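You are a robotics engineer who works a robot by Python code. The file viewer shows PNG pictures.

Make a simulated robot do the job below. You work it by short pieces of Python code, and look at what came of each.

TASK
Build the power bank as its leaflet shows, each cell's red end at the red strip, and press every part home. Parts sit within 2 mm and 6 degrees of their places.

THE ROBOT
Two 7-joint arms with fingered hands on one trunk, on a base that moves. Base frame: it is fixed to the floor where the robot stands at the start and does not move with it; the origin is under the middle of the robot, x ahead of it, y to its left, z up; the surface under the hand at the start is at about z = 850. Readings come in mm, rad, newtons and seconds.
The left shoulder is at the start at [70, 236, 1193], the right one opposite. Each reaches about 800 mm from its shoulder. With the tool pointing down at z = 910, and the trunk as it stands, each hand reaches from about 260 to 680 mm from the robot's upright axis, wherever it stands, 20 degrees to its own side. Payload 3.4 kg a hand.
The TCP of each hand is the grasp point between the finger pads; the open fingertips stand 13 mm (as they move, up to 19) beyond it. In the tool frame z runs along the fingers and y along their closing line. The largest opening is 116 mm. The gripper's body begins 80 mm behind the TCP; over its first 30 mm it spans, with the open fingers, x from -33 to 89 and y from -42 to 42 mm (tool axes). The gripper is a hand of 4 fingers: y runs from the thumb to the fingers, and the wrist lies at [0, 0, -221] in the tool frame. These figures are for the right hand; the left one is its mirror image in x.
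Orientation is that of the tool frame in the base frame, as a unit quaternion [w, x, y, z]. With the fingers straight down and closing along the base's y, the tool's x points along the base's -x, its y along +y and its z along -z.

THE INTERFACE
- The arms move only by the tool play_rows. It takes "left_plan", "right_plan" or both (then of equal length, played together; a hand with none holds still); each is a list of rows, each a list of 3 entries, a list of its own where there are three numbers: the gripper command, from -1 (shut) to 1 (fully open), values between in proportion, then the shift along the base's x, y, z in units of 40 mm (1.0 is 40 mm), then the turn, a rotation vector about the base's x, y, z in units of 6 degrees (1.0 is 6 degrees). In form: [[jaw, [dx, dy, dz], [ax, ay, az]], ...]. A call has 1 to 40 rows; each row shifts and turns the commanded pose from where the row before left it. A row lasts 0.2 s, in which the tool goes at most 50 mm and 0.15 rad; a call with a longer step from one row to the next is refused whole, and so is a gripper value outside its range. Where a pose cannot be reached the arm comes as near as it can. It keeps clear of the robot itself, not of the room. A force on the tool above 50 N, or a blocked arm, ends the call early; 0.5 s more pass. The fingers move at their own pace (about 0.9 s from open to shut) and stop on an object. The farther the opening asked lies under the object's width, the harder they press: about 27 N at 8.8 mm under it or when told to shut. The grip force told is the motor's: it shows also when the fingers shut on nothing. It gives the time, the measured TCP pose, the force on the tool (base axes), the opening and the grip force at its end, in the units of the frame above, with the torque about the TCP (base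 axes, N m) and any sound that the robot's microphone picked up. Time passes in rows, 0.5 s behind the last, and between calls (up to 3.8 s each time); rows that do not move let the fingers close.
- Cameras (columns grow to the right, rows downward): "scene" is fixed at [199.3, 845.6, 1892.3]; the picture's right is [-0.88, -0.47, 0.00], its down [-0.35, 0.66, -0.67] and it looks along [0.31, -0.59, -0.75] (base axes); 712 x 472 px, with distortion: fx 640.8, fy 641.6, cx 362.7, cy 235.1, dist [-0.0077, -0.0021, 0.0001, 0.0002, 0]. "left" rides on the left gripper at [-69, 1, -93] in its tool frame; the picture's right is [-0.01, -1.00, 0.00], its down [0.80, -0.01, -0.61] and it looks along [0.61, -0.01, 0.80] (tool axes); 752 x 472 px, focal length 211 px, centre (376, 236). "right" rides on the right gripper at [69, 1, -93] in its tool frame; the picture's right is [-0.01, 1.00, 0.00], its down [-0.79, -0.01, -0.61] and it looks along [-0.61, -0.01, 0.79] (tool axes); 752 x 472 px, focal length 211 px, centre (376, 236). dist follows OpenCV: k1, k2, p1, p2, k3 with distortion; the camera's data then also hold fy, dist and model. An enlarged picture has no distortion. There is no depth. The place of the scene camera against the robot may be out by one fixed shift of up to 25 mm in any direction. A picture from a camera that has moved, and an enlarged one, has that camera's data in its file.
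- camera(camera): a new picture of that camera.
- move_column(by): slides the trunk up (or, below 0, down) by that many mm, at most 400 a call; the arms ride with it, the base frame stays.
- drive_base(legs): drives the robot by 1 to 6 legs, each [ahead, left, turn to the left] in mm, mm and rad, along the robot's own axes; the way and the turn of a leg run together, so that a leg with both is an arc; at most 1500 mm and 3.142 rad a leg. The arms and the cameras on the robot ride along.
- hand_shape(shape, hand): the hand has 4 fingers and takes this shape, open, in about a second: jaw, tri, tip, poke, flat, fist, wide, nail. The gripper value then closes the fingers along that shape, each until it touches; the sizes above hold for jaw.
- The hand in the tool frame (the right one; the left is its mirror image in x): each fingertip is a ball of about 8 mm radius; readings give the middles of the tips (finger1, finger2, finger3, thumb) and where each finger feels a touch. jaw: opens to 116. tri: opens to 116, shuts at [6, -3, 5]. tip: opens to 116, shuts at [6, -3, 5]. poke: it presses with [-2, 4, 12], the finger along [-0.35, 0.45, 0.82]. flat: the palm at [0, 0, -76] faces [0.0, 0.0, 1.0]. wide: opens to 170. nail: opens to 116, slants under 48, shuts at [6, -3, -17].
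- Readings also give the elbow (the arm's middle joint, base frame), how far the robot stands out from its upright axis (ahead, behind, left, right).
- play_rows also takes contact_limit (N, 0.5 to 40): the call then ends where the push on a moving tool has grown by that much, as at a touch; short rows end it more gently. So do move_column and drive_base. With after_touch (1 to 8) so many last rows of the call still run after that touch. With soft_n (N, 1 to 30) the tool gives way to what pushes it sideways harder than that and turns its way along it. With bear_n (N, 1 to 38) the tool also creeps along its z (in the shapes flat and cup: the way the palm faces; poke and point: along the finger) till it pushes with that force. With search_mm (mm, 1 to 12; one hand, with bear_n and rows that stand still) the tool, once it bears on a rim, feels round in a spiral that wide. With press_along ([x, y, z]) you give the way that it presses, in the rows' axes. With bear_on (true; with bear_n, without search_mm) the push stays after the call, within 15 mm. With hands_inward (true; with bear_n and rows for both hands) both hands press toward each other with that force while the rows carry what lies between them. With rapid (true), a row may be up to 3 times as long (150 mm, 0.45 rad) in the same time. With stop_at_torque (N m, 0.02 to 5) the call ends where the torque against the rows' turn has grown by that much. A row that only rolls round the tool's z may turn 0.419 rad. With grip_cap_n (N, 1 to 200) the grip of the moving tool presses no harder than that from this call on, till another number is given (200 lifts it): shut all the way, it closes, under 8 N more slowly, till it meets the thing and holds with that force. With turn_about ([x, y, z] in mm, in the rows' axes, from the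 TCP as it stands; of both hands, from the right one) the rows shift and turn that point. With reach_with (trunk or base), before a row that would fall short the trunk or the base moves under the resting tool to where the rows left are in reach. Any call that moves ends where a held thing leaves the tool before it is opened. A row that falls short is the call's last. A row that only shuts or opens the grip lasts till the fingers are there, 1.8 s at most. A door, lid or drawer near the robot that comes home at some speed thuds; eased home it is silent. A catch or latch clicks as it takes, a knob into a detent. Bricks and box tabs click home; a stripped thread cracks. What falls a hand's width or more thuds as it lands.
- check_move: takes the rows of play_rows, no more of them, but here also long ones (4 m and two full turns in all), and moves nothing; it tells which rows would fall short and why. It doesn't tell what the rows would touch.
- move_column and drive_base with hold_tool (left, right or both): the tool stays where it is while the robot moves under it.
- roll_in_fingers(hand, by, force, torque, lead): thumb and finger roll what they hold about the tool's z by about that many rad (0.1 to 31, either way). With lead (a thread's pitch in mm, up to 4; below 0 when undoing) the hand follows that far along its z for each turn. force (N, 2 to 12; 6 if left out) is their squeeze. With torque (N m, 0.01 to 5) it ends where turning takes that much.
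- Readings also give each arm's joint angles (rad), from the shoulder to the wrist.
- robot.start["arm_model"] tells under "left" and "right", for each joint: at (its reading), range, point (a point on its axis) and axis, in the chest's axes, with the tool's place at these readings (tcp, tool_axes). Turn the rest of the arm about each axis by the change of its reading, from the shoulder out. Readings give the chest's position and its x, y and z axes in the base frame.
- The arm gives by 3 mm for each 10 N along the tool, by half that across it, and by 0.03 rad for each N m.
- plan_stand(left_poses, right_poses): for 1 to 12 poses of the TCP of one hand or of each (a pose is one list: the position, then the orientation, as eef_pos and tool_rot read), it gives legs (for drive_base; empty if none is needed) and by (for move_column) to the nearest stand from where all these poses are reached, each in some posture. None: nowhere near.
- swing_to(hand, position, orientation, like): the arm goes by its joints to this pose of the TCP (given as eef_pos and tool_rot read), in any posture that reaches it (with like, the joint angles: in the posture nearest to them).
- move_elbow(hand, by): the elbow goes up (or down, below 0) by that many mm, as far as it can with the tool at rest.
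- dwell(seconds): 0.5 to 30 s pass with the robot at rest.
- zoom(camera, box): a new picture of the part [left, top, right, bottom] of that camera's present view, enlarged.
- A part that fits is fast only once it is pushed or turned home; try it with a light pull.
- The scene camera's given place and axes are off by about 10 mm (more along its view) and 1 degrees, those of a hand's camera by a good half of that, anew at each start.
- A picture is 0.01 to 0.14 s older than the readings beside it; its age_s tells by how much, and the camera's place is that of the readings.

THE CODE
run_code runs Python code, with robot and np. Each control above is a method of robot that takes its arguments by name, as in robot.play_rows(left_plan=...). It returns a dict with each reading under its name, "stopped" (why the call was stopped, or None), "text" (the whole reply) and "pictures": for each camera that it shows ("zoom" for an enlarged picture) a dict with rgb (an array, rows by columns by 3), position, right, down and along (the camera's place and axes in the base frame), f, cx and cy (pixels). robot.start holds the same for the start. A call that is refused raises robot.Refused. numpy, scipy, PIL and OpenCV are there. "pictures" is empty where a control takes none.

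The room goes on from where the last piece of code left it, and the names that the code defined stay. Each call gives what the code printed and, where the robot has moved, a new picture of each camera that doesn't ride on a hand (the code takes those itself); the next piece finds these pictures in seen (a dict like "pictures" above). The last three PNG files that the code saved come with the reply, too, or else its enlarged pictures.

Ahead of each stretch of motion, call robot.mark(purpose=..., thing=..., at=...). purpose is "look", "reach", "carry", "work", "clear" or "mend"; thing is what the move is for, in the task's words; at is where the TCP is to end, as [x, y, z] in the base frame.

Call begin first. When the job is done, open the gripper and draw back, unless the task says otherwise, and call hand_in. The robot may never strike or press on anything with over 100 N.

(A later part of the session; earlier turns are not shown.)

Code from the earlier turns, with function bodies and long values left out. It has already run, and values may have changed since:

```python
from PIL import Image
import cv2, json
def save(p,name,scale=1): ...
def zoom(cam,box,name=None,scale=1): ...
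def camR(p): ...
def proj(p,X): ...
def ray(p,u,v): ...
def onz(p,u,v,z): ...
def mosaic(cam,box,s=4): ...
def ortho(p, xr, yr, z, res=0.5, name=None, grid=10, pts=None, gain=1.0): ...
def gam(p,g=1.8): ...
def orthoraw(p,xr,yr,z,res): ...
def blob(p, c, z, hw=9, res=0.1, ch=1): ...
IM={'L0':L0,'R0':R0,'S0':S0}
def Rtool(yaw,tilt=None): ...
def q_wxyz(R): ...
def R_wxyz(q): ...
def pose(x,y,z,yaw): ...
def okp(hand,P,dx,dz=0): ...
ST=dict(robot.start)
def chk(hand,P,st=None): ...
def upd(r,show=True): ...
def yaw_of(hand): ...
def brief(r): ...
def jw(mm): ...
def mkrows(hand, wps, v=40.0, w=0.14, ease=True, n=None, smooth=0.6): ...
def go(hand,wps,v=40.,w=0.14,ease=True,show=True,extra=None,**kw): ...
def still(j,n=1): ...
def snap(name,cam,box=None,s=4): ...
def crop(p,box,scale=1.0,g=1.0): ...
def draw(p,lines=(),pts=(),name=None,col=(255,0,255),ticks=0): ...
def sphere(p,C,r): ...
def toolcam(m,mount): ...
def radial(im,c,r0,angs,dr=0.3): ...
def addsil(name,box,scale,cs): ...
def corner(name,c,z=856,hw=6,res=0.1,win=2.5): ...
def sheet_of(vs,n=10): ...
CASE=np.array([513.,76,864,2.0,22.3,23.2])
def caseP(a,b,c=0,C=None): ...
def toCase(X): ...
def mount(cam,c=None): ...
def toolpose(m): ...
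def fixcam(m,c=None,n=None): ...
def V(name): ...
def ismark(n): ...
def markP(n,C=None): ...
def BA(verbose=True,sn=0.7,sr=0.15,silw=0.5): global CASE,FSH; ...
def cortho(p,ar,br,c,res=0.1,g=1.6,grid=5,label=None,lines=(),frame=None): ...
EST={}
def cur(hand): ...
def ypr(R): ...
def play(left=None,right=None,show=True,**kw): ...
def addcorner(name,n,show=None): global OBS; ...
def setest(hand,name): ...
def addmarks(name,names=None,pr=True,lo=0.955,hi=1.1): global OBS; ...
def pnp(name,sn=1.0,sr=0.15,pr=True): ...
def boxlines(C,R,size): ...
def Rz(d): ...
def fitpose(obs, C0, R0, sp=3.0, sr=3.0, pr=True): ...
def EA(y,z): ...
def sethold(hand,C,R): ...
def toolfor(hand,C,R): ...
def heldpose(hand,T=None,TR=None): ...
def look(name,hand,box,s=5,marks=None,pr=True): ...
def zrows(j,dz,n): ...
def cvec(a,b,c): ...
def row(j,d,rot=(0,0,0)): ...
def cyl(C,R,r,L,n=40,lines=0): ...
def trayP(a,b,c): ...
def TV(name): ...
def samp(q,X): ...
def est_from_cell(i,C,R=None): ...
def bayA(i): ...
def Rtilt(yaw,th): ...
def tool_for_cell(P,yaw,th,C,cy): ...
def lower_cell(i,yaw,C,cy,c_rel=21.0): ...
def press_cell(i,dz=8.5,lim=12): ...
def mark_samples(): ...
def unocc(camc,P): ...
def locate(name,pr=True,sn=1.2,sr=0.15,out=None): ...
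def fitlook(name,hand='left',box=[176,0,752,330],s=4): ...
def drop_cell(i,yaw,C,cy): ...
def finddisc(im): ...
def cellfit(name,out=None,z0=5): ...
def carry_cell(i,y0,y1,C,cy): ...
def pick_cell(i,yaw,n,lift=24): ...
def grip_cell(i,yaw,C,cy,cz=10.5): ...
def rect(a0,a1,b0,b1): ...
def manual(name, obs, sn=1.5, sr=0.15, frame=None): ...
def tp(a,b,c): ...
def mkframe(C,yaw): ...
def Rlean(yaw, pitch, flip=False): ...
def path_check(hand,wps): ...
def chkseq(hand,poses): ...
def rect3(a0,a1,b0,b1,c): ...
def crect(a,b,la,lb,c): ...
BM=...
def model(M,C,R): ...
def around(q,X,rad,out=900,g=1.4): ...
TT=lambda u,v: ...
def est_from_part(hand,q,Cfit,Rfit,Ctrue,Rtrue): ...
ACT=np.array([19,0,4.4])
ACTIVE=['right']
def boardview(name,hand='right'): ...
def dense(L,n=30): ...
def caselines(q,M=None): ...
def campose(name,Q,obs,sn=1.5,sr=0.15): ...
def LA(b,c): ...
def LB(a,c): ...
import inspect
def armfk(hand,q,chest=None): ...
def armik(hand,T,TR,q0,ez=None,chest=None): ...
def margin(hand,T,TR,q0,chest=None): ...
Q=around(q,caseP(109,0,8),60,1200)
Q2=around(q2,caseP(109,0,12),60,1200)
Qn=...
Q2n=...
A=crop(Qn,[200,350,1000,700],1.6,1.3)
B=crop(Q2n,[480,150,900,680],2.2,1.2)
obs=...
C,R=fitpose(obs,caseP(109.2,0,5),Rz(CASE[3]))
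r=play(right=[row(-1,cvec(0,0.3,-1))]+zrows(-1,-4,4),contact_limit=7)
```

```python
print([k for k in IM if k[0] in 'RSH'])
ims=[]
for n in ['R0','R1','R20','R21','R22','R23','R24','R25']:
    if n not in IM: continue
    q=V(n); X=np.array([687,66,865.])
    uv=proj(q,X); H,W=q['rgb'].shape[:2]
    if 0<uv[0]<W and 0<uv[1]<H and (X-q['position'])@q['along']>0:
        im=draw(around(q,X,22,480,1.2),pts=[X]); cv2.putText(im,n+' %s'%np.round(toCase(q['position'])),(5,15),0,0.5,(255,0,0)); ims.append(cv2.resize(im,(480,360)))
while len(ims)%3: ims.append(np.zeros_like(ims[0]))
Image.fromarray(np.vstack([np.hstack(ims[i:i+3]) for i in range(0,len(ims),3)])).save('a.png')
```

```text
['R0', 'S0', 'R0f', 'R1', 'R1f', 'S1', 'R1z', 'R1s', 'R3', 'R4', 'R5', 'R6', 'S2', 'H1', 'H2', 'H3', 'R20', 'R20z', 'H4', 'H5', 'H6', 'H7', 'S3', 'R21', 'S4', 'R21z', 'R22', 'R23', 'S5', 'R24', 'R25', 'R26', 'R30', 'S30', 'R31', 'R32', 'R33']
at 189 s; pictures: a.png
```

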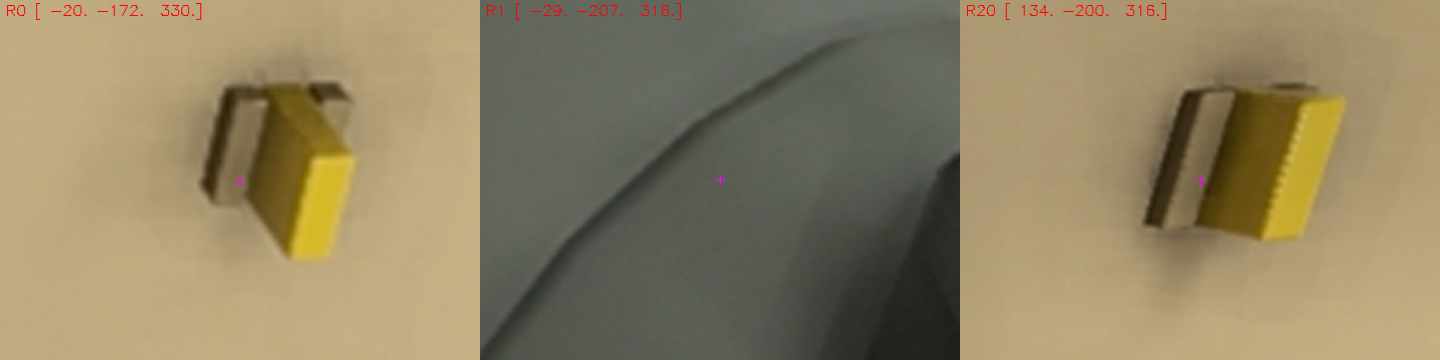

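```python
X=np.array([687,66,865.])
A=around(V('R0'),X,22,480,1.2); B=around(V('R20'),X,22,480,1.2)
def tri(obs):
    M=np.zeros((3,3)); v=np.zeros(3)
    for q,uv in obs:
        d=ray(q,*uv); d=d/np.linalg.norm(d); P=np.eye(3)-np.outer(d,d); M+=P; v+=P@q['position']
    X=np.linalg.solve(M,v); return X,[round(float(np.linalg.norm(np.cross(X-q['position'],ray(q,*uv)/np.linalg.norm(ray(q,*uv))))),2) for q,uv in obs]
for a,b in [((313,154),(341,99)),((354,153),(386,98)),((327,258),(339,237)),((291,258),(303,239)),((232,99),(241,93)),((213,204),(205,227))]:
    P,e=tri([(A,a),(B,b)]); print(np.round(toCase(P),1),e)
for c in (11,14,17): print(c,[np.round(toCase(onz(B,*b,CASE[2]+c))[:2],1) for b in [(341,99),(386,98),(339,237),(303,239)]])
print(np.round(toCase(onz(B,185,225,CASE[2]-3)),1),np.round(toCase(onz(B,225,90,CASE[2]-3)),1))
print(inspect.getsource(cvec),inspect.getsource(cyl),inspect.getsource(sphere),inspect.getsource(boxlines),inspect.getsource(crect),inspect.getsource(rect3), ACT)
```

```text
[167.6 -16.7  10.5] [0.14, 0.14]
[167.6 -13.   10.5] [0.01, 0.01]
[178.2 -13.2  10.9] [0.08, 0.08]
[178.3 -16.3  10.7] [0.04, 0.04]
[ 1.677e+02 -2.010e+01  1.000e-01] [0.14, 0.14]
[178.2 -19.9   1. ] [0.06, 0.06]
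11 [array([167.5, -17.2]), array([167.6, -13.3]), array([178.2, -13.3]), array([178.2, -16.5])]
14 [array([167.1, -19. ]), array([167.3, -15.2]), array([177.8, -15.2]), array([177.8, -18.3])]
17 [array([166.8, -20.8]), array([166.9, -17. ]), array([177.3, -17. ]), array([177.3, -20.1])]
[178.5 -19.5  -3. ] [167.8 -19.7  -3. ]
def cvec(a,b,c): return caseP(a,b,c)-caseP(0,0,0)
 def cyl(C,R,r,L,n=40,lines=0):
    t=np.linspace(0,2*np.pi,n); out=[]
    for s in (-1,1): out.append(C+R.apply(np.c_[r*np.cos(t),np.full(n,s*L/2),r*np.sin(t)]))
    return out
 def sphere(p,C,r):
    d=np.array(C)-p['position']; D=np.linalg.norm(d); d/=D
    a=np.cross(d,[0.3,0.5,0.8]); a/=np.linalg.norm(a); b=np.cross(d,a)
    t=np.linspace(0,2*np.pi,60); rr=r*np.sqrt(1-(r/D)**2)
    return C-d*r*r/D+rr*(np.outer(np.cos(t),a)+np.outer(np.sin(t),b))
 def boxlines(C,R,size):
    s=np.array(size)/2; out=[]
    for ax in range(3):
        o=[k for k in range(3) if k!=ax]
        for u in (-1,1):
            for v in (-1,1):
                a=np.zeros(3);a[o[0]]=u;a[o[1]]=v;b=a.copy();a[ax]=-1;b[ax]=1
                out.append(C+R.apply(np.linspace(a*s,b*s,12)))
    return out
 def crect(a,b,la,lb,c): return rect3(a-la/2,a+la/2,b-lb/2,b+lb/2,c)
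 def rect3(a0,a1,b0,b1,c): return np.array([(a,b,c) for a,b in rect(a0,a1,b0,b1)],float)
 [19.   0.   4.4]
at 189 s; pictures: none, as the robot has not moved
```

```python
X=caseP(-17.8,98.8,3); ims=[]; VV={}
for n in ['L33','R0','R1','R20']+[k for k in IM if k[0]=='L' and k not in('L33',)][:40]:
    try: q=V(n)
    except Exception as e: continue
    uv=proj(q,X); H,W=q['rgb'].shape[:2]
    if 0<uv[0]<W and 0<uv[1]<H and (X-q['position'])@q['along']>0 and len(ims)<12:
        VV[n]=around(q,X,22,480,1.2); im=draw(VV[n]); cv2.putText(im,n+' %s'%np.round(toCase(q['position'])),(5,15),0,0.5,(255,0,0)); ims.append(cv2.resize(im,(480,360)))
while len(ims)%3: ims.append(np.zeros_like(ims[0]))
Image.fromarray(np.vstack([np.hstack(ims[i:i+3]) for i in range(0,len(ims),3)])).save('a.png')
print([k for k in IM if k[0]=='L'])
```

```text
['L0', 'L0f', 'L1', 'L1z', 'L1s', 'L2', 'L3', 'L4', 'L5', 'L6', 'L7', 'L8', 'L9', 'L10', 'L11', 'L12', 'L13', 'L14', 'L15', 'L16', 'L17', 'L20', 'L21', 'L26', 'L30', 'L31', 'L32', 'L33']
at 189 s; pictures: a.png
```

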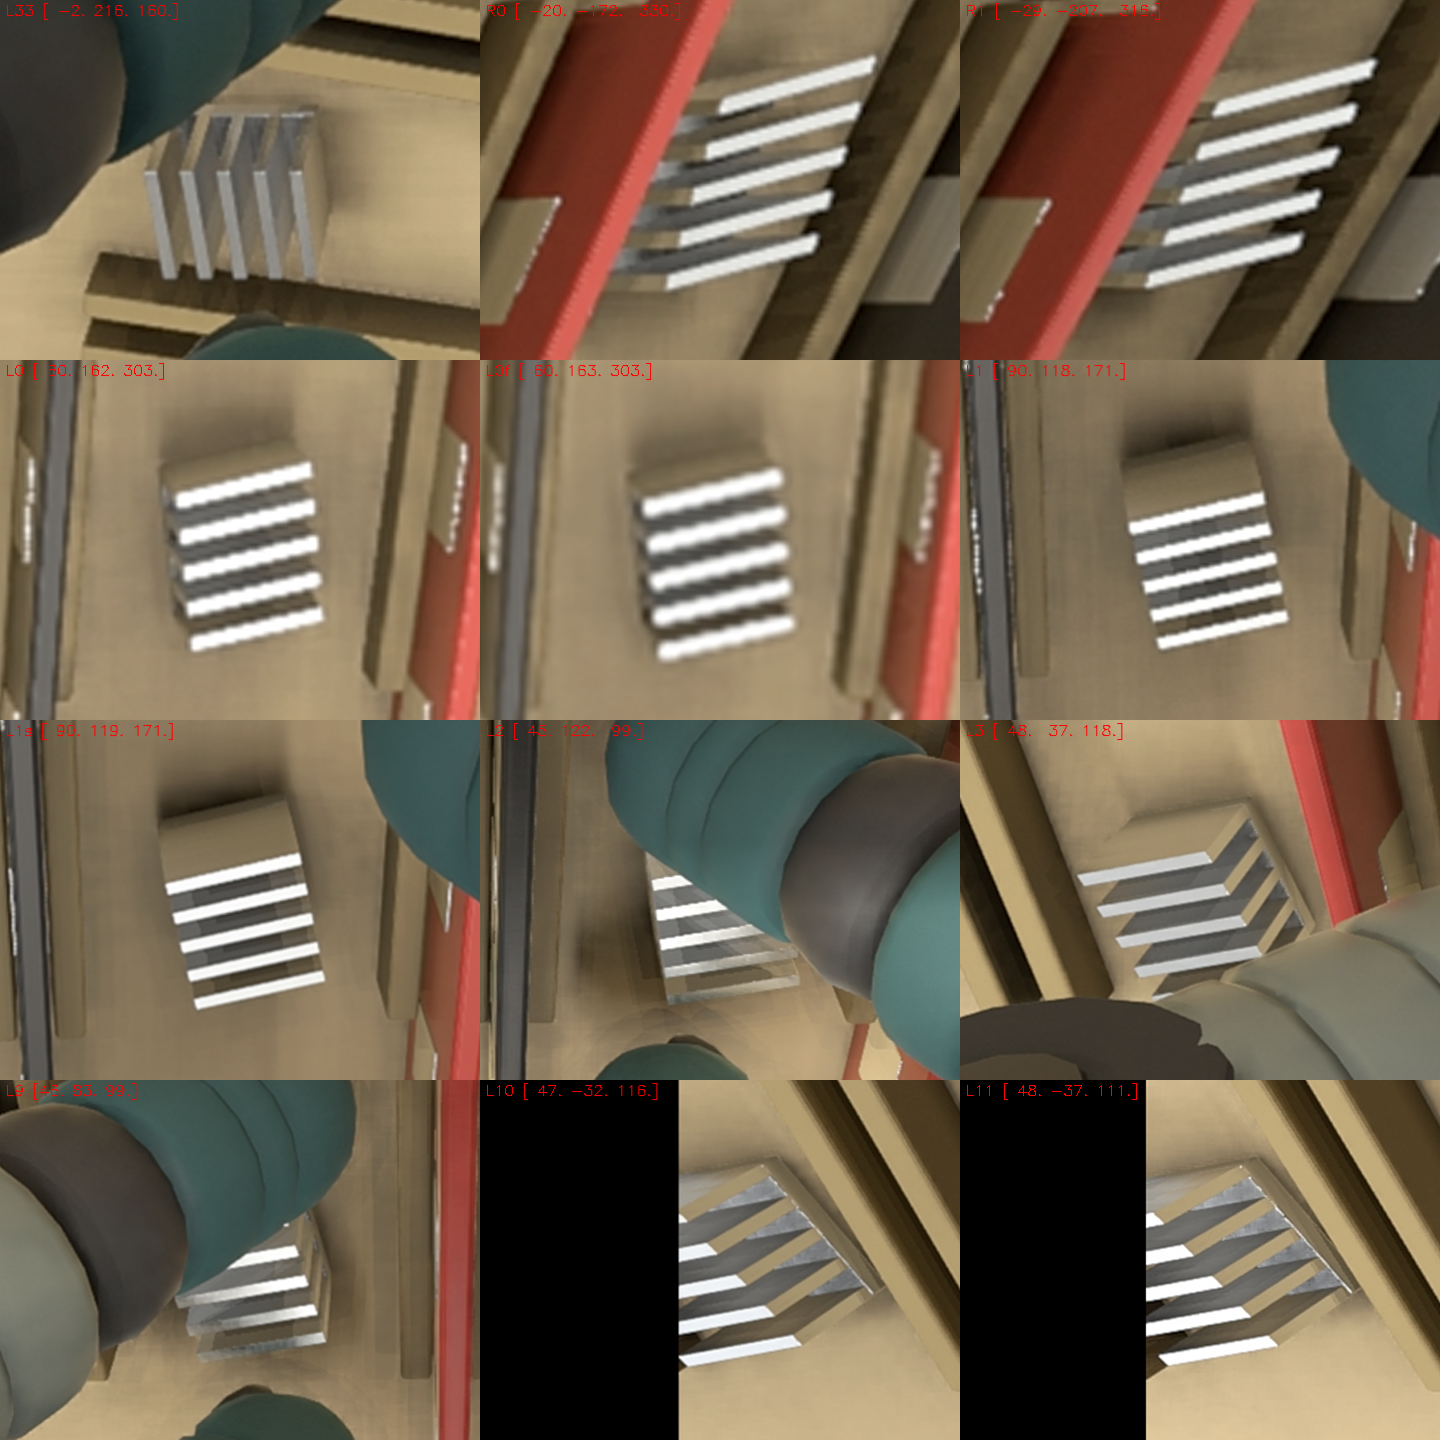

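```python
cs={'--':[('L33',(164,279)),('L1',(329,260)),('R0',(240,101))],'-+':[('L33',(145,172)),('L1',(200,290)),('R0',(395,54))],'++':[('L33',(302,171)),('L1',(169,162)),('R0',(337,249))],'+-':[('L33',(318,278)),('L1',(302,131)),('R0',(187,291))]}
P={}
for k,o in cs.items():
    X,e=tri([(VV[n],uv) for n,uv in o]); P[k]=toCase(X); print(k,np.round(P[k],1),e)
Cm=np.mean(list(P.values()),0); u=(P['++']+P['+-']-P['-+']-P['--'])/2; v=(P['++']+P['-+']-P['+-']-P['--'])/2
print(Cm,np.linalg.norm(u),np.linalg.norm(v),np.degrees(np.arctan2(u[1],u[0])),np.degrees(np.arctan2(-v[0],v[1])))
HS0=Cm.copy()
# reach checks
ACTL=np.array([-19,0,4.4])
def tcpfor(hand,X,R): return np.array(X)-R.apply(ACT if hand=='right' else ACTL)
qL=np.array(ST['left_joint angles']); qR=np.array(ST['right_joint angles'])
for X,R in [(caseP(Cm[0],Cm[1],7),Rtool(103)),(caseP(101.5,-21.8,19),Rtool(181.9)),(caseP(101.5,-21.8,19),Rlean(1.9,15,True)),(caseP(101.5,-21.8,19),Rtool(1.9))]:
    print('L',margin('left',tcpfor('left',X,R),R,qL))
for X,R in [(caseP(172.9,-14.9,8.3),Rlean(1.9,22)),(caseP(172.9,-14.9,45),Rlean(1.9,22)),(caseP(100.4,-0.8,22),Rlean(91.9,22)),(caseP(110,-110,70),Rlean(91.9,22))]:
    print('R',margin('right',tcpfor('right',X,R),R,qR))
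```

```text
-- [-23.3  90.9   8.7] [0.29, 0.27, 0.23]
-+ [-25.8 102.7   8.7] [0.45, 0.28, 0.38]
++ [-12.1 105.6   8.9] [0.24, 0.25, 0.36]
+- [-9.6 93.9  8.8] [0.3, 0.22, 0.33]
[-17.70775117  98.27065871   8.79170906] 14.056685732918561 11.967351212726433 12.128595206383846 12.171690519957616
L (np.float64(0.16), array([ 1.04,  0.88, -1.11,  2.35, -1.78,  1.83,  1.6 ]), array([ 410.,  442., 1023.]))
L (np.float64(0.22), array([ 1.33,  0.39, -1.29,  1.62, -1.79,  1.76,  2.78]), array([ 493.,  327., 1055.]))
L (np.float64(0.148), array([ 1.11,  0.4 , -1.12,  1.88, -2.18,  1.86,  2.84]), array([ 476.,  332., 1007.]))
L (np.float64(0.364), array([ 1.47,  0.47, -1.47,  1.79, -1.65,  1.64, -0.22]), array([ 491.,  346., 1087.]))
R (np.float64(0.316), array([ 1.17,  0.  , -1.16,  1.37, -2.42,  1.69,  2.67]), array([ 490., -199., 1015.]))
R (np.float64(0.294), array([ 1.29,  0.02, -1.2 ,  1.37, -2.29,  1.71,  2.71]), array([ 500., -202., 1047.]))
R (np.float64(0.667), array([ 1.47,  0.27, -1.49,  1.57, -1.54,  1.26,  1.24]), array([ 503., -268., 1087.]))
R (np.float64(0.568), array([ 1.44,  0.58, -1.3 ,  1.74, -1.48,  1.44,  1.1 ]), array([ 476., -350., 1087.]))
at 189 s; pictures: none, as the robot has not moved
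```

```python
ACTIVE[:]=['left','right'] if isinstance(ACTIVE,list) else ACTIVE
p,R=cur('right')
robot.mark(purpose='clear',thing='circuit board',at=[float(x) for x in p+[0,0,20]])
r=play(right=still(jw(21),1)+zrows(jw(21),6,1)+zrows(jw(21),14,1)); print(r.get('heard'))
EST['left']=(np.array(ST['left_eef_pos']),R_wxyz(ST['left_tool_rot']))
RL=Rtool(104.07); RR=Rlean(1.9,22)
TL=tcpfor('left',caseP(-17.7,98.3,28),RL); TRr=tcpfor('right',caseP(172.9,-14.9,30),RR)
p,R=cur('right')
robot.mark(purpose='reach',thing='heat sink and fuse',at=[float(x) for x in TL])
rr=mkrows('right',[((p+TRr)/2+[0,0,8],Rlean(1.9,31),None),(TRr,RR,jw(18))],v=25,w=0.1)
rl=mkrows('left',[(TL,RL,jw(28))],v=25,n=len(rr))
r=play(left=rl,right=rr); print(r.get('heard'))
snap('L34','left'); snap('R34','right')
q=V('L34'); Q=around(q,caseP(-17.7,98.3,10),45,1000)
HSM=[rect3(-7,7,-6,6,0),rect3(-7,7,-6,6,-11.8)]
draw(Q,model(HSM,caseP(-17.7,98.3,8.8),Rz(14.07)),name='a.png',ticks=100)
q2=V('R34'); Q2=around(q2,caseP(172.9,-14.9,12),45,1000)
FM=[rect3(-5.35,5.35,-1.75,1.75,0),rect3(-5.35,5.35,-1.75,1.75,-13.8)]
draw(Q2,model(FM,caseP(172.9,-14.9,10.8),Rz(CASE[3])),name='b.png',ticks=100)
Q3=around(q2,caseP(109.2,0,8),50,1200); draw(Q3,model(BM,caseP(109.2,0,4.6),Rz(CASE[3]))+caselines(Q3),name='c.png',ticks=100)
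```

```text
t=190.4 stopped=None
  left pos [520.3, 237.5, 939.5] ypr [1.0307e+02 1.6000e-01 2.0000e-02] F [1.2, -0.7, 0.1] M [0.0, 0.01, 0.01] open 28.9 grip 0.1 elbow [364.4, 490.8, 1089.1]
  right pos [621.7, 106.5, 913.0] ypr [  1.46 -41.22  -0.3 ] F [0.7, -0.4, 1.0] M [0.01, 0.04, 0.0] open 22.3 grip 0.0 elbow [479.4, -191.0, 990.9]
  * right joints allow a turn about the tool's z of : [0.0, -6.283]
  est right [622.7 105.8 915.2] case [111.4  22.6  53.7] reading in case [110.4  23.3  51.5]
None
t=192.3 stopped=None
  left pos [495.5, 158.7, 893.3] ypr [ 1.0406e+02 -1.6000e-01 -2.0000e-02] F [0.3, -0.8, -0.1] M [-0.03, 0.01, -0.01] open 27.4 grip 0.1 elbow [420.9, 444.0, 1057.6]
  right pos [701.3, 70.8, 902.0] ypr [  1.99 -21.79  -0.03] F [-0.2, 0.4, -0.3] M [0.02, 0.02, 0.01] open 17.1 grip 0.0 elbow [487.6, -191.9, 1014.4]
  * left joints allow a turn about the tool's z of : [4.538, -1.396]
  * right joints allow a turn about the tool's z of : [0.524, -5.76]
  est left [495.8 158.7 893.9] case [-13.7  79.7  32.4] reading in case [-14.   79.7  31.8]
  est right [701.4  70.9 902.7] case [188.9 -14.9  41.2] reading in case [188.8 -15.   40.5]
None
at 192 s; pictures: scene, a.png, b.png, c.png
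```

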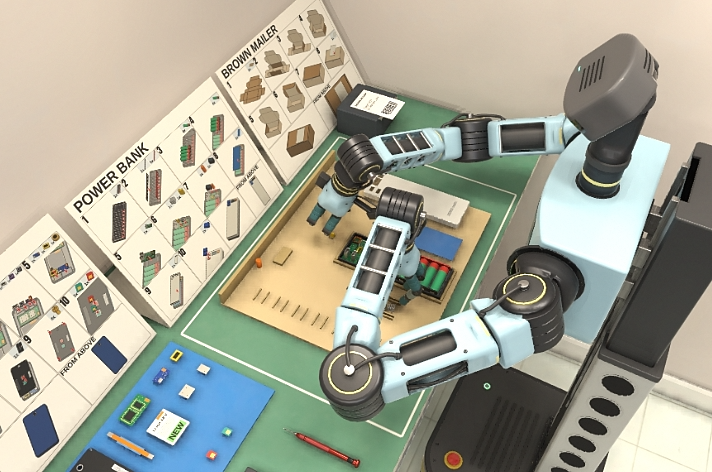

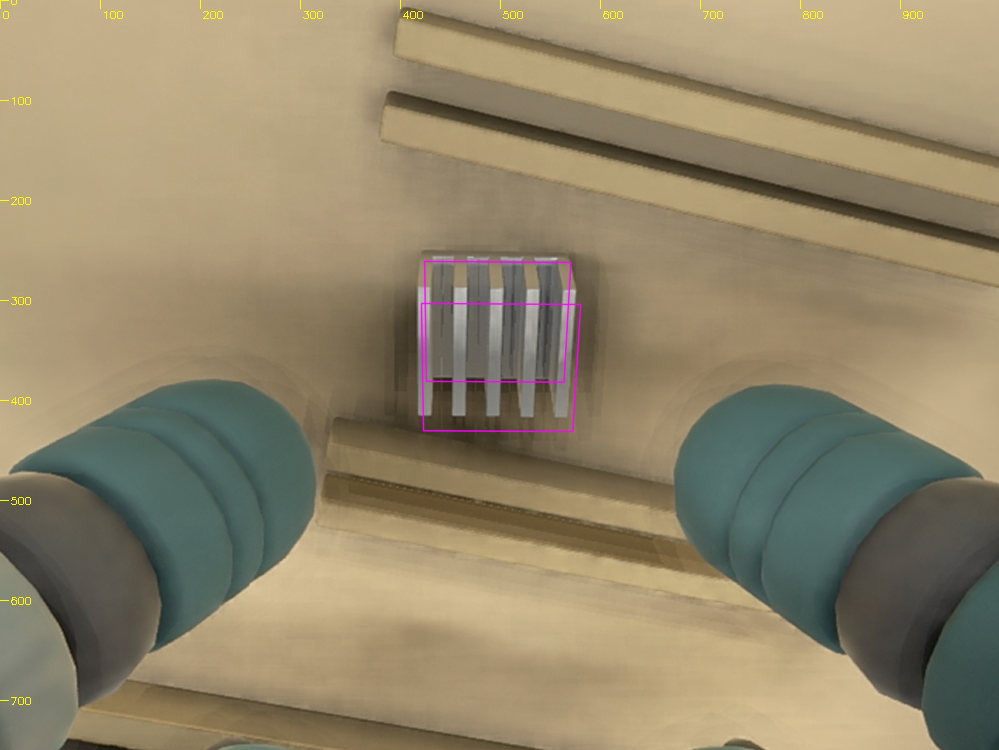

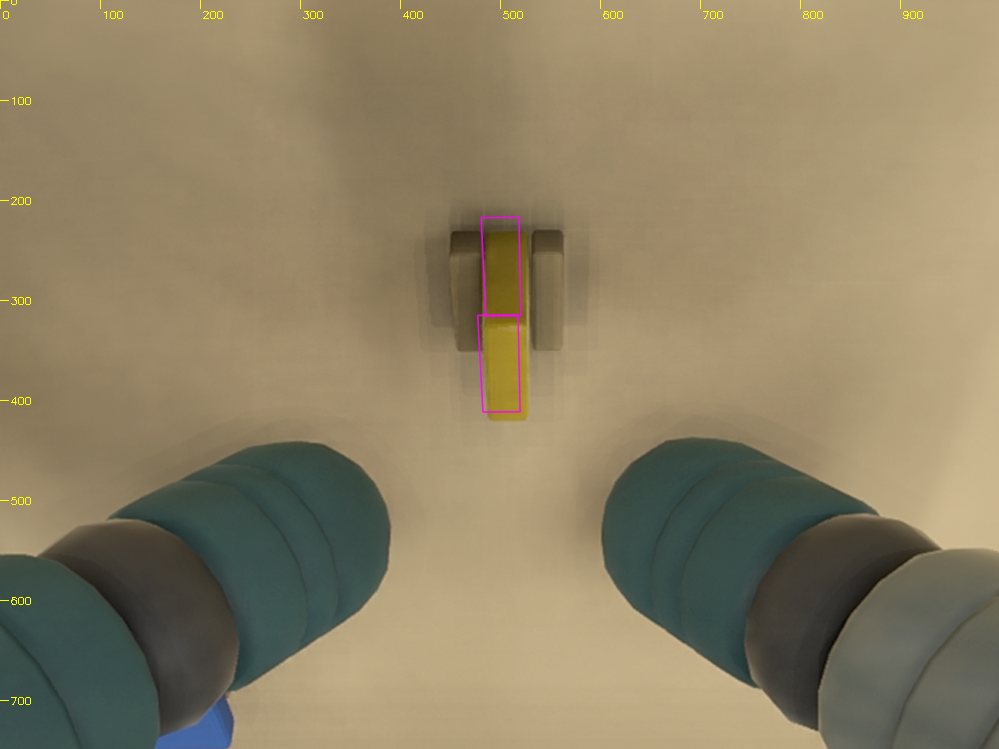

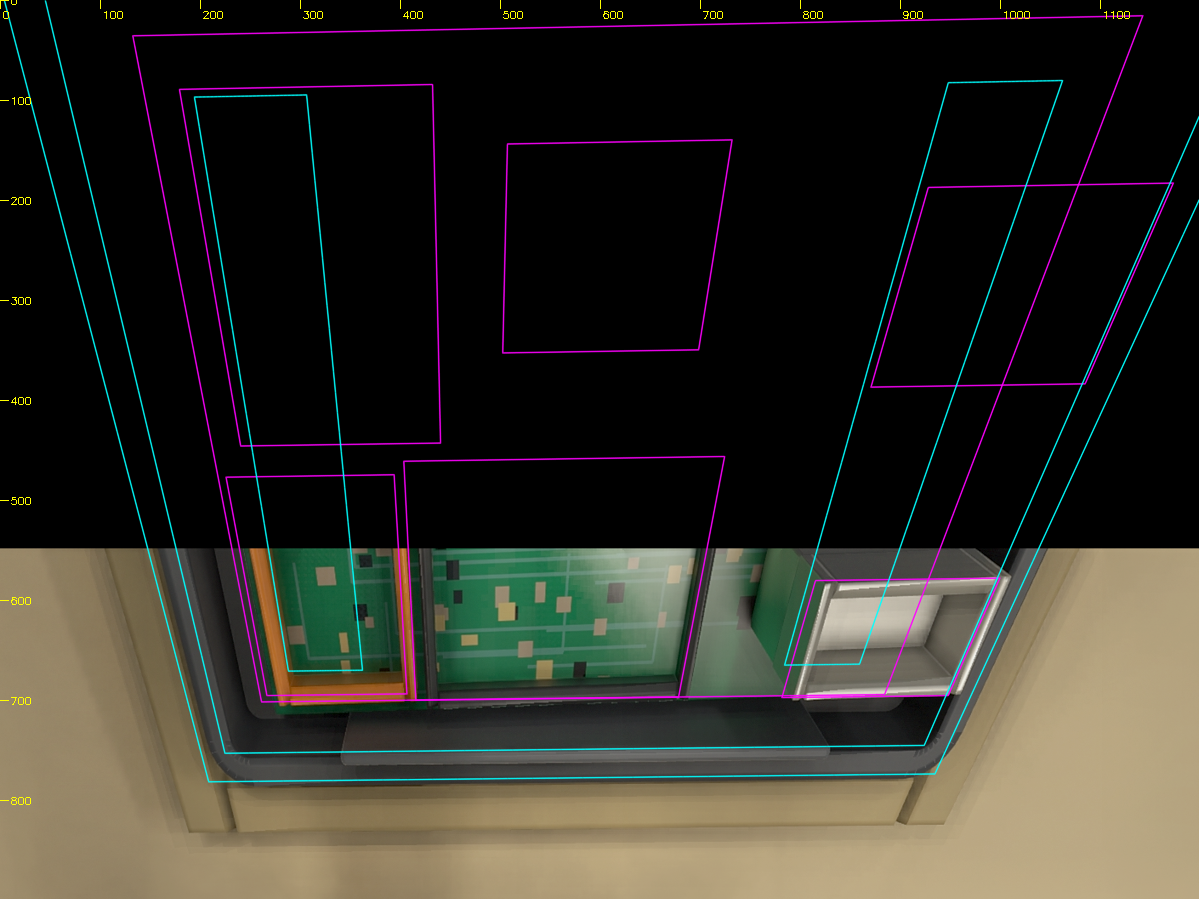

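```python
Ch,Rh=fitpose([(Q,(-7,6,0),(418,287)),(Q,(7,6,0),(577,290)),(Q,(7,-6,0),(568,417)),(Q,(-7,-6,0),(418,416)),(Q,(-7,6,-11.8),(421,251)),(Q,(7,6,-11.8),(572,253))],caseP(-17.7,98.3,8.8),Rz(14.07),sp=1.5,sr=0.5)
print('left T',toCase(Q['T']),ypr(Q['TR']))
Cf,Rf=fitpose([(Q2,(-5.4,-1.9,0),(485,319)),(Q2,(-5.4,1.9,0),(528,319)),(Q2,(5.4,1.9,0),(527,421)),(Q2,(5.4,-1.9,0),(487,421)),(Q2,(-5.4,-1.9,-13.5),(487,231)),(Q2,(-5.4,1.9,-13.5),(527,231))],caseP(172.9,-14.9,10.8),Rz(CASE[3]),sp=1.5,sr=0.5)
print('right T',toCase(Q2['T']),ypr(Q2['TR']))
for QQ,h in ((Q,'left'),(Q2,'right')):
    tips=QQ['T']+QQ['TR'].apply(np.array(ST[h+'_fingertips'])); print(np.round(toCase(tips),1), ST[h+'_fingertips'])
    draw(QQ,[sphere(QQ,t,8) for t in tips]+(model(HSM,Ch,Rh) if h=='left' else model(FM,Cf,Rf)),name='a.png' if h=='left' else 'b.png')
```

```text
pos(case) [-18.26  99.17   7.91] ypr(case) [11.81 -0.35 -0.57] sd [0.11 0.26 0.71 0.49 0.47 0.36]
 res [ 0.01 -0.09  0.   -0.04 -0.04 -0.16 -0.13 -0.07 -0.1   0.21  0.38  0.19]
left T [-13.96302601  77.96417545  31.86673783] [ 1.04005671e+02 -2.15827838e-01  2.07314374e-02]
pos(case) [173.79 -14.3   10.76] ypr(case) [-0.35 -1.14 -0.05] sd [0.61 0.07 0.75 0.38 0.7  0.44]
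 res [ 0.11 -0.26  0.07 -0.25 -0.08  0.08 -0.07  0.07  0.03  0.13 -0.04  0.14]
right T [190.1246844  -14.74510626  41.39653842] [  1.91179268 -21.90647701  -0.04205271]
[[-39.4  91.9  27.4]
 [-31.7  54.1  27. ]
 [ 11.7  64.5  27.1]
 [  3.9 100.2  26.9]] [[-18.9, 22.0, 4.5], [19.7, 22.3, 4.8], [18.6, -22.3, 4.7], [-18.0, -22.1, 5.0]]
[[174.4   1.2  30. ]
 [210.6   2.   44.1]
 [209.9 -32.2  43.2]
 [174.7 -32.2  30.2]] [[18.9, 15.9, 4.7], [-20.0, 16.8, 5.1], [-19.0, -17.4, 5.7], [18.5, -17.5, 4.6]]
at 192 s; pictures: a.png, b.png
```

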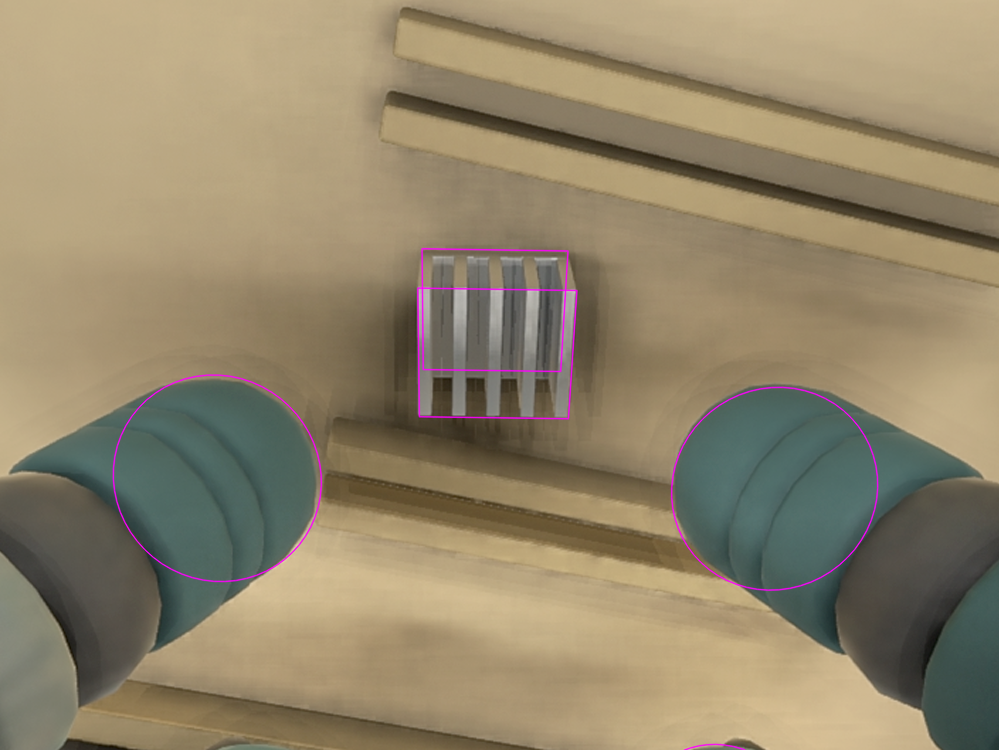

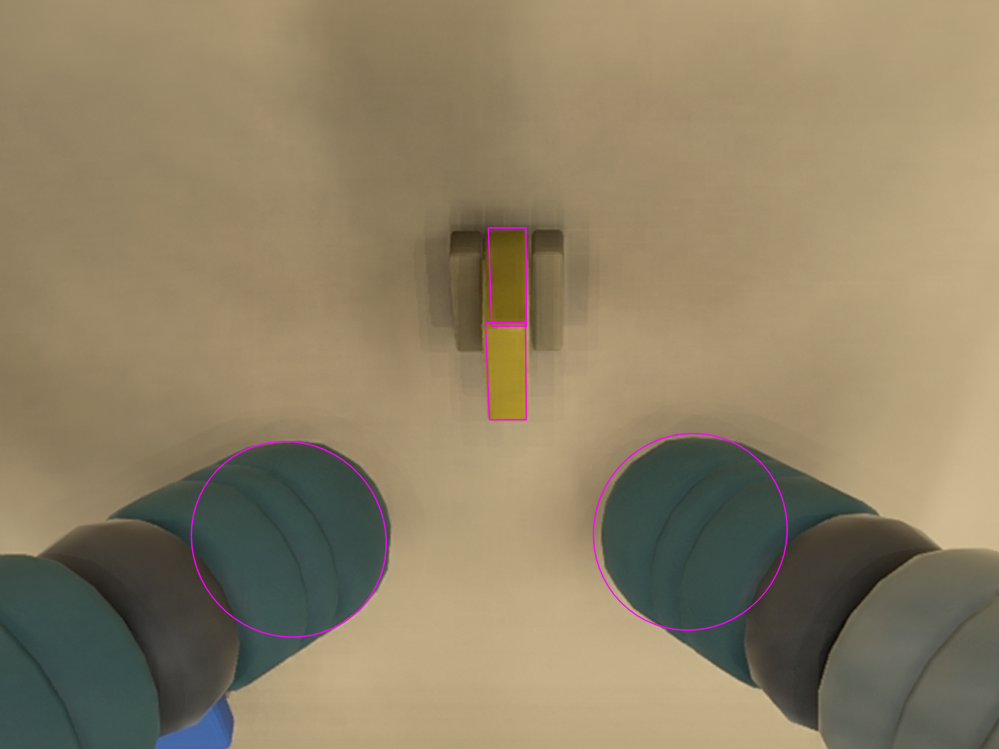

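```python
EST['left']=(Q['T'].copy(),Q['TR']); EST['right']=(Q2['T'].copy(),Q2['TR'])
RL=Rtool(CASE[3]+102.0); RR=Rlean(CASE[3]-0.3,22)
GL=caseP(-18.3,99.3,6.8); GR=caseP(173.8,-14.3,8.3)
TL=tcpfor('left',GL,RL); TRr=tcpfor('right',GR,RR)
robot.mark(purpose='reach',thing='heat sink and fuse',at=[float(x) for x in TL])
rl=mkrows('left',[(TL+[0,0,12],RL,jw(24)),(TL,RL,jw(22))],v=7,n=5); rr=mkrows('right',[(TRr+[0,0,12],RR,jw(14)),(TRr,RR,jw(12))],v=7,n=5)
r=play(left=rl,right=rr,contact_limit=2.5)
snap('L35','left'); snap('R35','right')
q=V('L35'); Q=around(q,GL,30,1000); draw(Q,model(HSM,caseP(-18.3,99.3,8.7),Rz(CASE[3]+12))+[sphere(Q,t,8) for t in Q['T']+Q['TR'].apply(np.array(ST['left_fingertips']))],name='a.png',ticks=100)
q2=V('R35'); Q2=around(q2,GR,30,1000); FM=[rect3(-5.4,5.4,-1.9,1.9,0),rect3(-5.4,5.4,-1.9,1.9,-13.5)]
draw(Q2,model(FM,Cf,Rz(CASE[3]))+[sphere(Q2,t,8) for t in Q2['T']+Q2['TR'].apply(np.array(ST['right_fingertips']))],name='b.png',ticks=100)
print(toCase(Q['T']+Q['TR'].apply(ACTL)),toCase(Q2['T']+Q2['TR'].apply(ACT)))
```

```text
t=194.7 stopped=None
  left pos [494.3, 161.9, 872.9] ypr [ 1.0406e+02 -1.6000e-01 -2.0000e-02] F [1.0, 0.2, 0.5] M [-0.01, -0.01, 0.01] open 20.4 grip 0.0 elbow [414.1, 452.0, 1053.1]
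  right pos [700.5, 73.2, 879.2] ypr [  1.77 -22.01  -0.11] F [0.6, -0.1, -0.7] M [-0.02, -0.05, 0.02] open 10.4 grip 0.0 elbow [487.8, -195.1, 1003.8]
  * left joints allow a turn about the tool's z of : [4.538, -1.396]
  * right joints allow a turn about the tool's z of : [0.524, -5.934]
  est left [495.1 159.7 872.7] case [-14.3  80.7  11.2] reading in case [-15.   83.   11.4]
  est right [702.3  71.5 881. ] case [189.8 -14.4  19.5] reading in case [188.1 -12.6  17.7]
[-18.65415415  99.99855014   6.64011238] [172.3526156  -14.45113865   6.92422126]
at 195 s; pictures: scene, a.png, b.png
```

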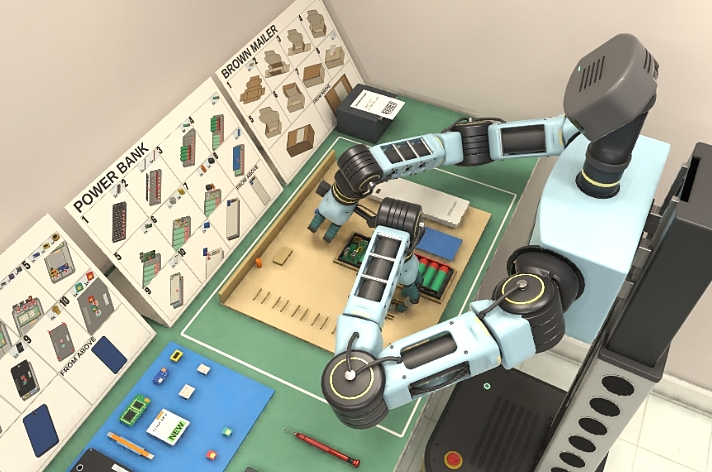

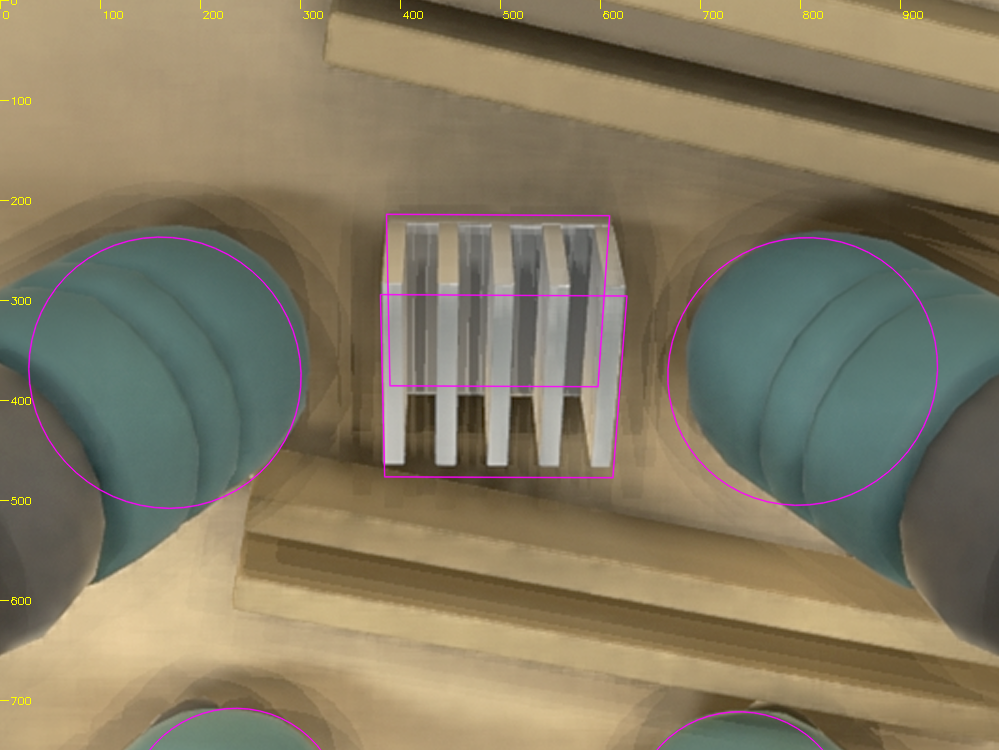

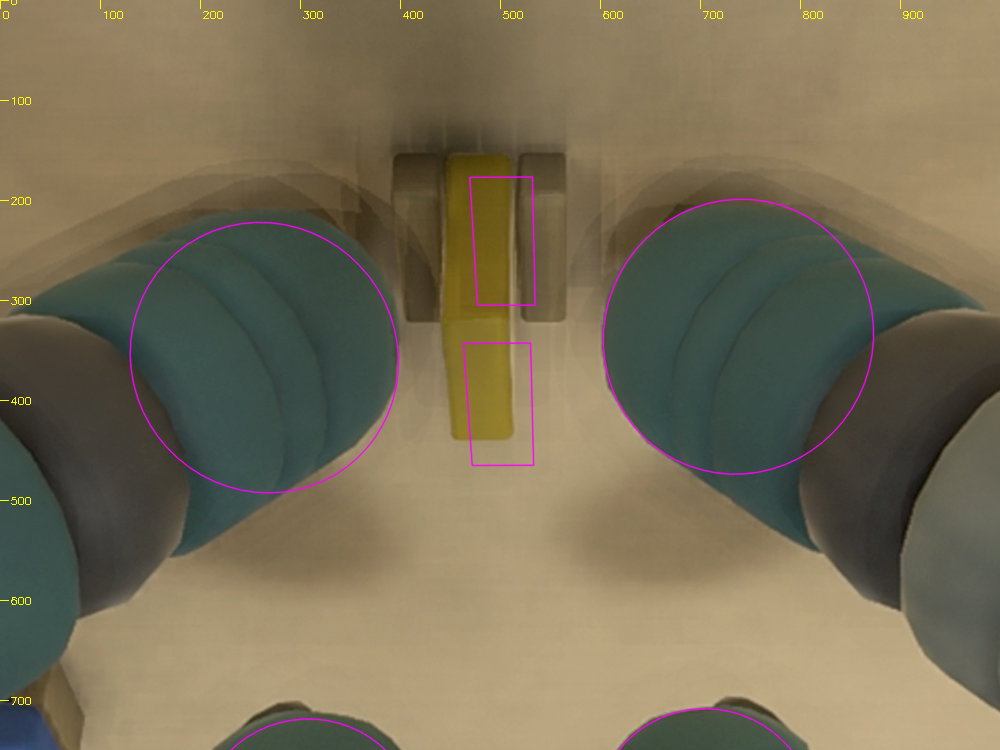

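```python
Ch,Rh=fitpose([(Q,(-7,6,0),(383,284)),(Q,(7,6,0),(626,286)),(Q,(7,-6,0),(611,467)),(Q,(-7,-6,0),(385,465)),(Q,(-7,6,-11.8),(387,214)),(Q,(7,6,-11.8),(611,216))],caseP(-18.3,99.3,8.7),Rz(CASE[3]+12),sp=1.5,sr=0.5)
print('HS top rel. to ball mid',toCase(Ch)-toCase(Q['T']+Q['TR'].apply(ACTL)))
Cf2,Rf2=fitpose([(Q2,(-5.4,-2,0),(443,316)),(Q2,(-5.4,2,0),(511,316)),(Q2,(5.4,2,0),(514,440)),(Q2,(5.4,-2,0),(451,440)),(Q2,(-5.4,-2,-13.5),(447,155)),(Q2,(-5.4,2,-13.5),(513,155))],Cf,Rz(CASE[3]),sp=1.5,sr=0.3)
print('fuse top rel. to ball mid',toCase(Cf2)-toCase(Q2['T']+Q2['TR'].apply(ACT)))
# two-view triangulation of the fuse relative to rails
for uv in [(393,154),(566,154)]: print(np.round(toCase(onz(Q2,*uv,CASE[2]-3)),2))
Qo=around(V('R34'),caseP(172.9,-14.9,12),45,1000)
for uv in [(451,232),(563,230)]: print(np.round(toCase(onz(Qo,*uv,CASE[2]-3)),2))
```

```text
pos(case) [-18.19  99.06   7.05] ypr(case) [11.82 -0.08 -0.72] sd [0.12 0.29 0.59 0.55 0.42 0.36]
 res [ 0.01 -0.09  0.04 -0.11 -0.01 -0.1  -0.07 -0.12 -0.12  0.27  0.16  0.26]
HS top rel. to ball mid [ 0.4685936  -0.94318601  0.4076025 ]
pos(case) [173.76 -15.56   8.76] ypr(case) [-0.05 -0.06 -0.08] sd [0.59 0.07 0.58 0.27 0.28 0.28]
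 res [ 0.13 -0.05  0.03 -0.03 -0.07 -0.   -0.01 -0.02 -0.07  0.04 -0.02  0.06]
fuse top rel. to ball mid [ 1.40730998 -1.11327627  1.83121203]
[166.8  -20.73  -3.  ]
[166.87 -10.36  -3.  ]
[168.99 -19.53  -3.  ]
[168.87  -9.06  -3.  ]
at 195 s; pictures: none, as the robot has not moved
```

```python
r=play(left=[row(jw(22),cvec(0.4,-0.7,-0.7)),row(jw(22),cvec(0,0,-0.7))],right=[row(jw(12),cvec(1.0,-1.0,-0.2)),row(jw(12),cvec(0,0,-0.2))],contact_limit=1.5)
snap('L36','left'); snap('R36','right')
q=V('L36'); Q=around(q,GL,30,1000); draw(Q,name='a.png',ticks=100)
q2=V('R36'); Q2=around(q2,GR,30,1000); draw(Q2,name='b.png',ticks=100)
print(toCase(Q['T']+Q['TR'].apply(ACTL)),toCase(Q2['T']+Q2['TR'].apply(ACT)), r.get('left_touch'),r.get('right_touch'))
```

```text
t=195.9 stopped=stopped in row 2 (left hand): the force on the tool changed by as much as was asked; the commanded pose now lies on the row's line, as far along as the tool got
  left pos [495.3, 160.3, 873.4] ypr [ 1.0406e+02 -1.6000e-01 -2.0000e-02] F [0.0, -0.2, 0.1] M [0.03, -0.05, 0.0] open 22.7 grip 0.0 elbow [414.1, 452.0, 1053.1]
  right pos [701.6, 71.1, 880.1] ypr [ 1.87e+00 -2.19e+01 -1.00e-02] F [0.3, -1.6, -0.5] M [-0.01, -0.02, -0.04] open 10.9 grip 0.1 elbow [487.8, -195.1, 1003.8]
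  * left joints allow a turn about the tool's z of : [4.538, -1.396]
  * right joints allow a turn about the tool's z of : [0.524, -5.934]
  * stopped in row 2 (left hand) : the force on the tool changed by as much as was asked; the commanded pose now lies on the row's line, as far along as the tool got
  est left [495.3 160.3 873.4] case [-14.1  81.3  11.9] reading in case [-14.1  81.3  11.9]
  est right [701.6  71.1 880.1] case [189.1 -14.7  18.6] reading in case [189.1 -14.7  18.6]
[-18.34397757 100.01983145   6.81127459] [173.18094903 -13.02310871   7.60414487] None None
at 196 s; pictures: scene, a.png, b.png
```

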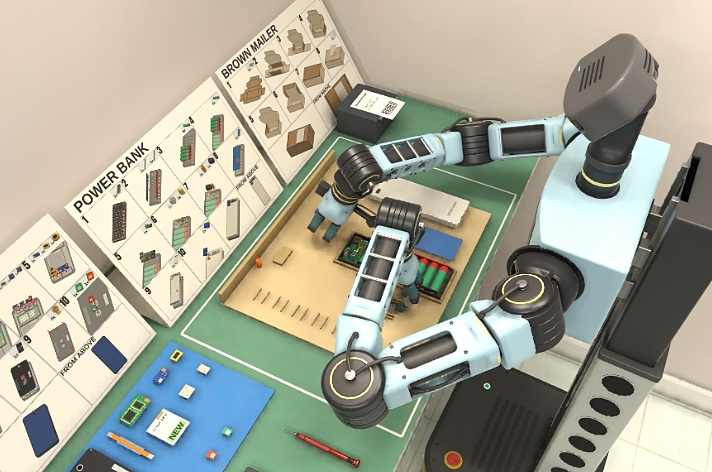

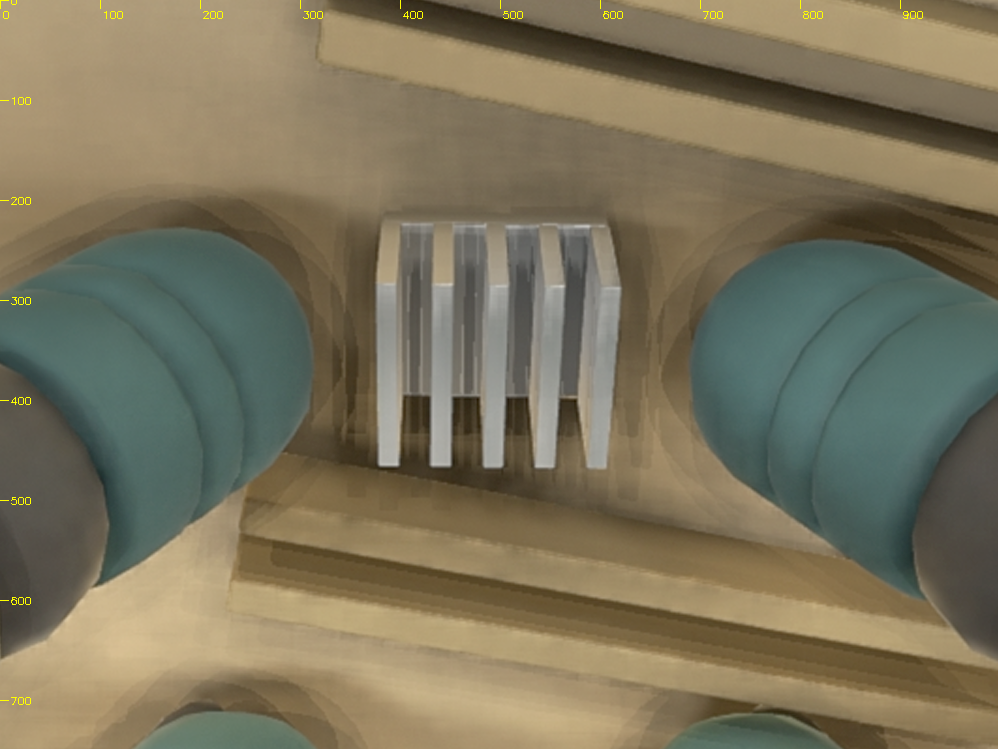

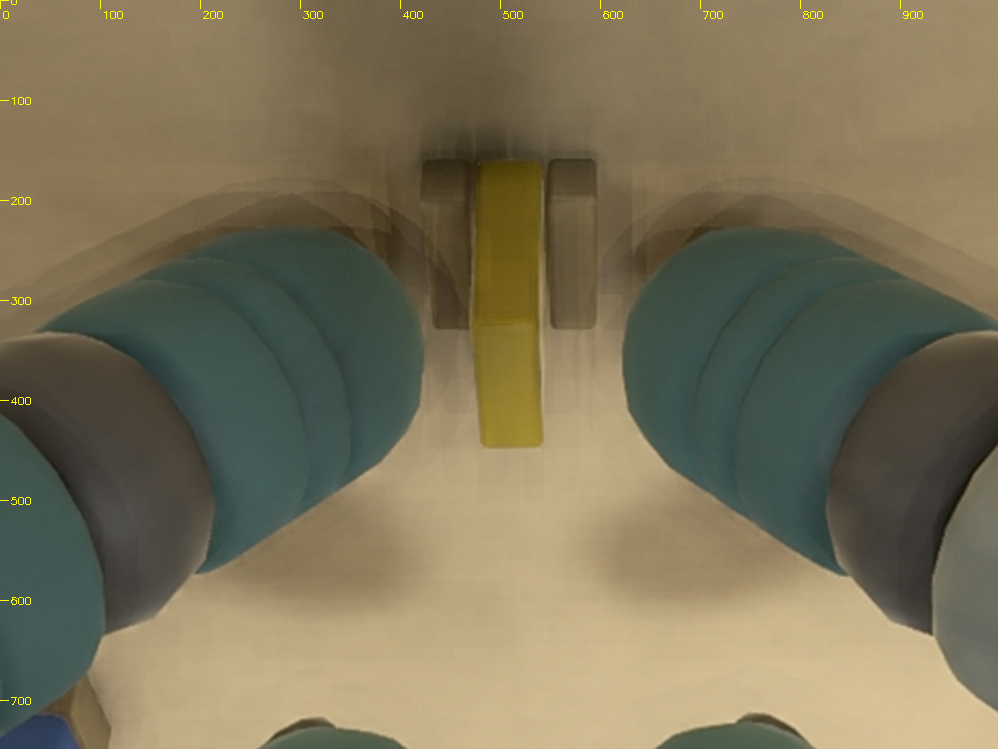

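```python
r=play(left=still(-1,4),right=[row(-1,cvec(0.3,-0.7,0))]+still(-1,3),grip_cap_n=10)
print(r.get('left_touch'),r.get('right_touch'),ST['left_fingertips'],ST['right_fingertips'])
snap('L37','left'); snap('R37','right')
q=V('L37'); Q=around(q,GL,30,1000); draw(Q,name='a.png',ticks=100)
q2=V('R37'); Q2=around(q2,GR,30,1000); draw(Q2,name='b.png',ticks=100)
```

```text
t=197.7 stopped=None
  left pos [495.1, 159.3, 872.1] ypr [ 1.0406e+02 -9.0000e-02  7.0000e-02] F [-0.9, 0.4, 2.1] M [-0.01, 0.02, 0.01] open 4.8 grip 9.7 elbow [414.1, 452.0, 1053.1]
  right pos [702.4, 70.0, 879.0] ypr [  1.89 -21.9   -0.13] F [0.4, -0.8, 0.9] M [-0.01, 0.02, 0.04] open 0.0 grip 4.4 elbow [482.7, -196.2, 1001.0]
  * left_mean force : [-0.93, -0.78, 1.89]
  * left_touch : [[-18.4, 7.7, 7.0], None, None, [-18.6, -6.4, 4.0]]
  * right_mean force : [0.43, -0.37, 0.75]
  * right_touch : [[17.7, 3.9, 3.6], None, None, [18.9, -1.2, 6.2]]
  * left joints allow a turn about the tool's z of : [4.538, -1.396]
  * right joints allow a turn about the tool's z of : [0.524, -5.934]
  est left [495.3 160.3 873.4] case [-14.1  81.3  11.9] reading in case [-14.3  80.4  10.6]
  est right [701.9  70.4 880.1] case [189.4 -15.4  18.6] reading in case [189.9 -15.9  17.5]
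[[-18.4, 7.7, 7.0], None, None, [-18.6, -6.4, 4.0]] [[17.7, 3.9, 3.6], None, None, [18.9, -1.2, 6.2]] [[-19.4, 12.9, 5.9], [18.3, 5.3, 4.1], [18.9, -5.8, 4.1], [-18.1, -12.8, 5.3]] [[19.5, 10.2, 5.3], [-19.1, 5.4, 4.5], [-19.1, -6.6, 4.0], [18.5, -6.4, 5.1]]
at 198 s; pictures: scene, a.png, b.png
```

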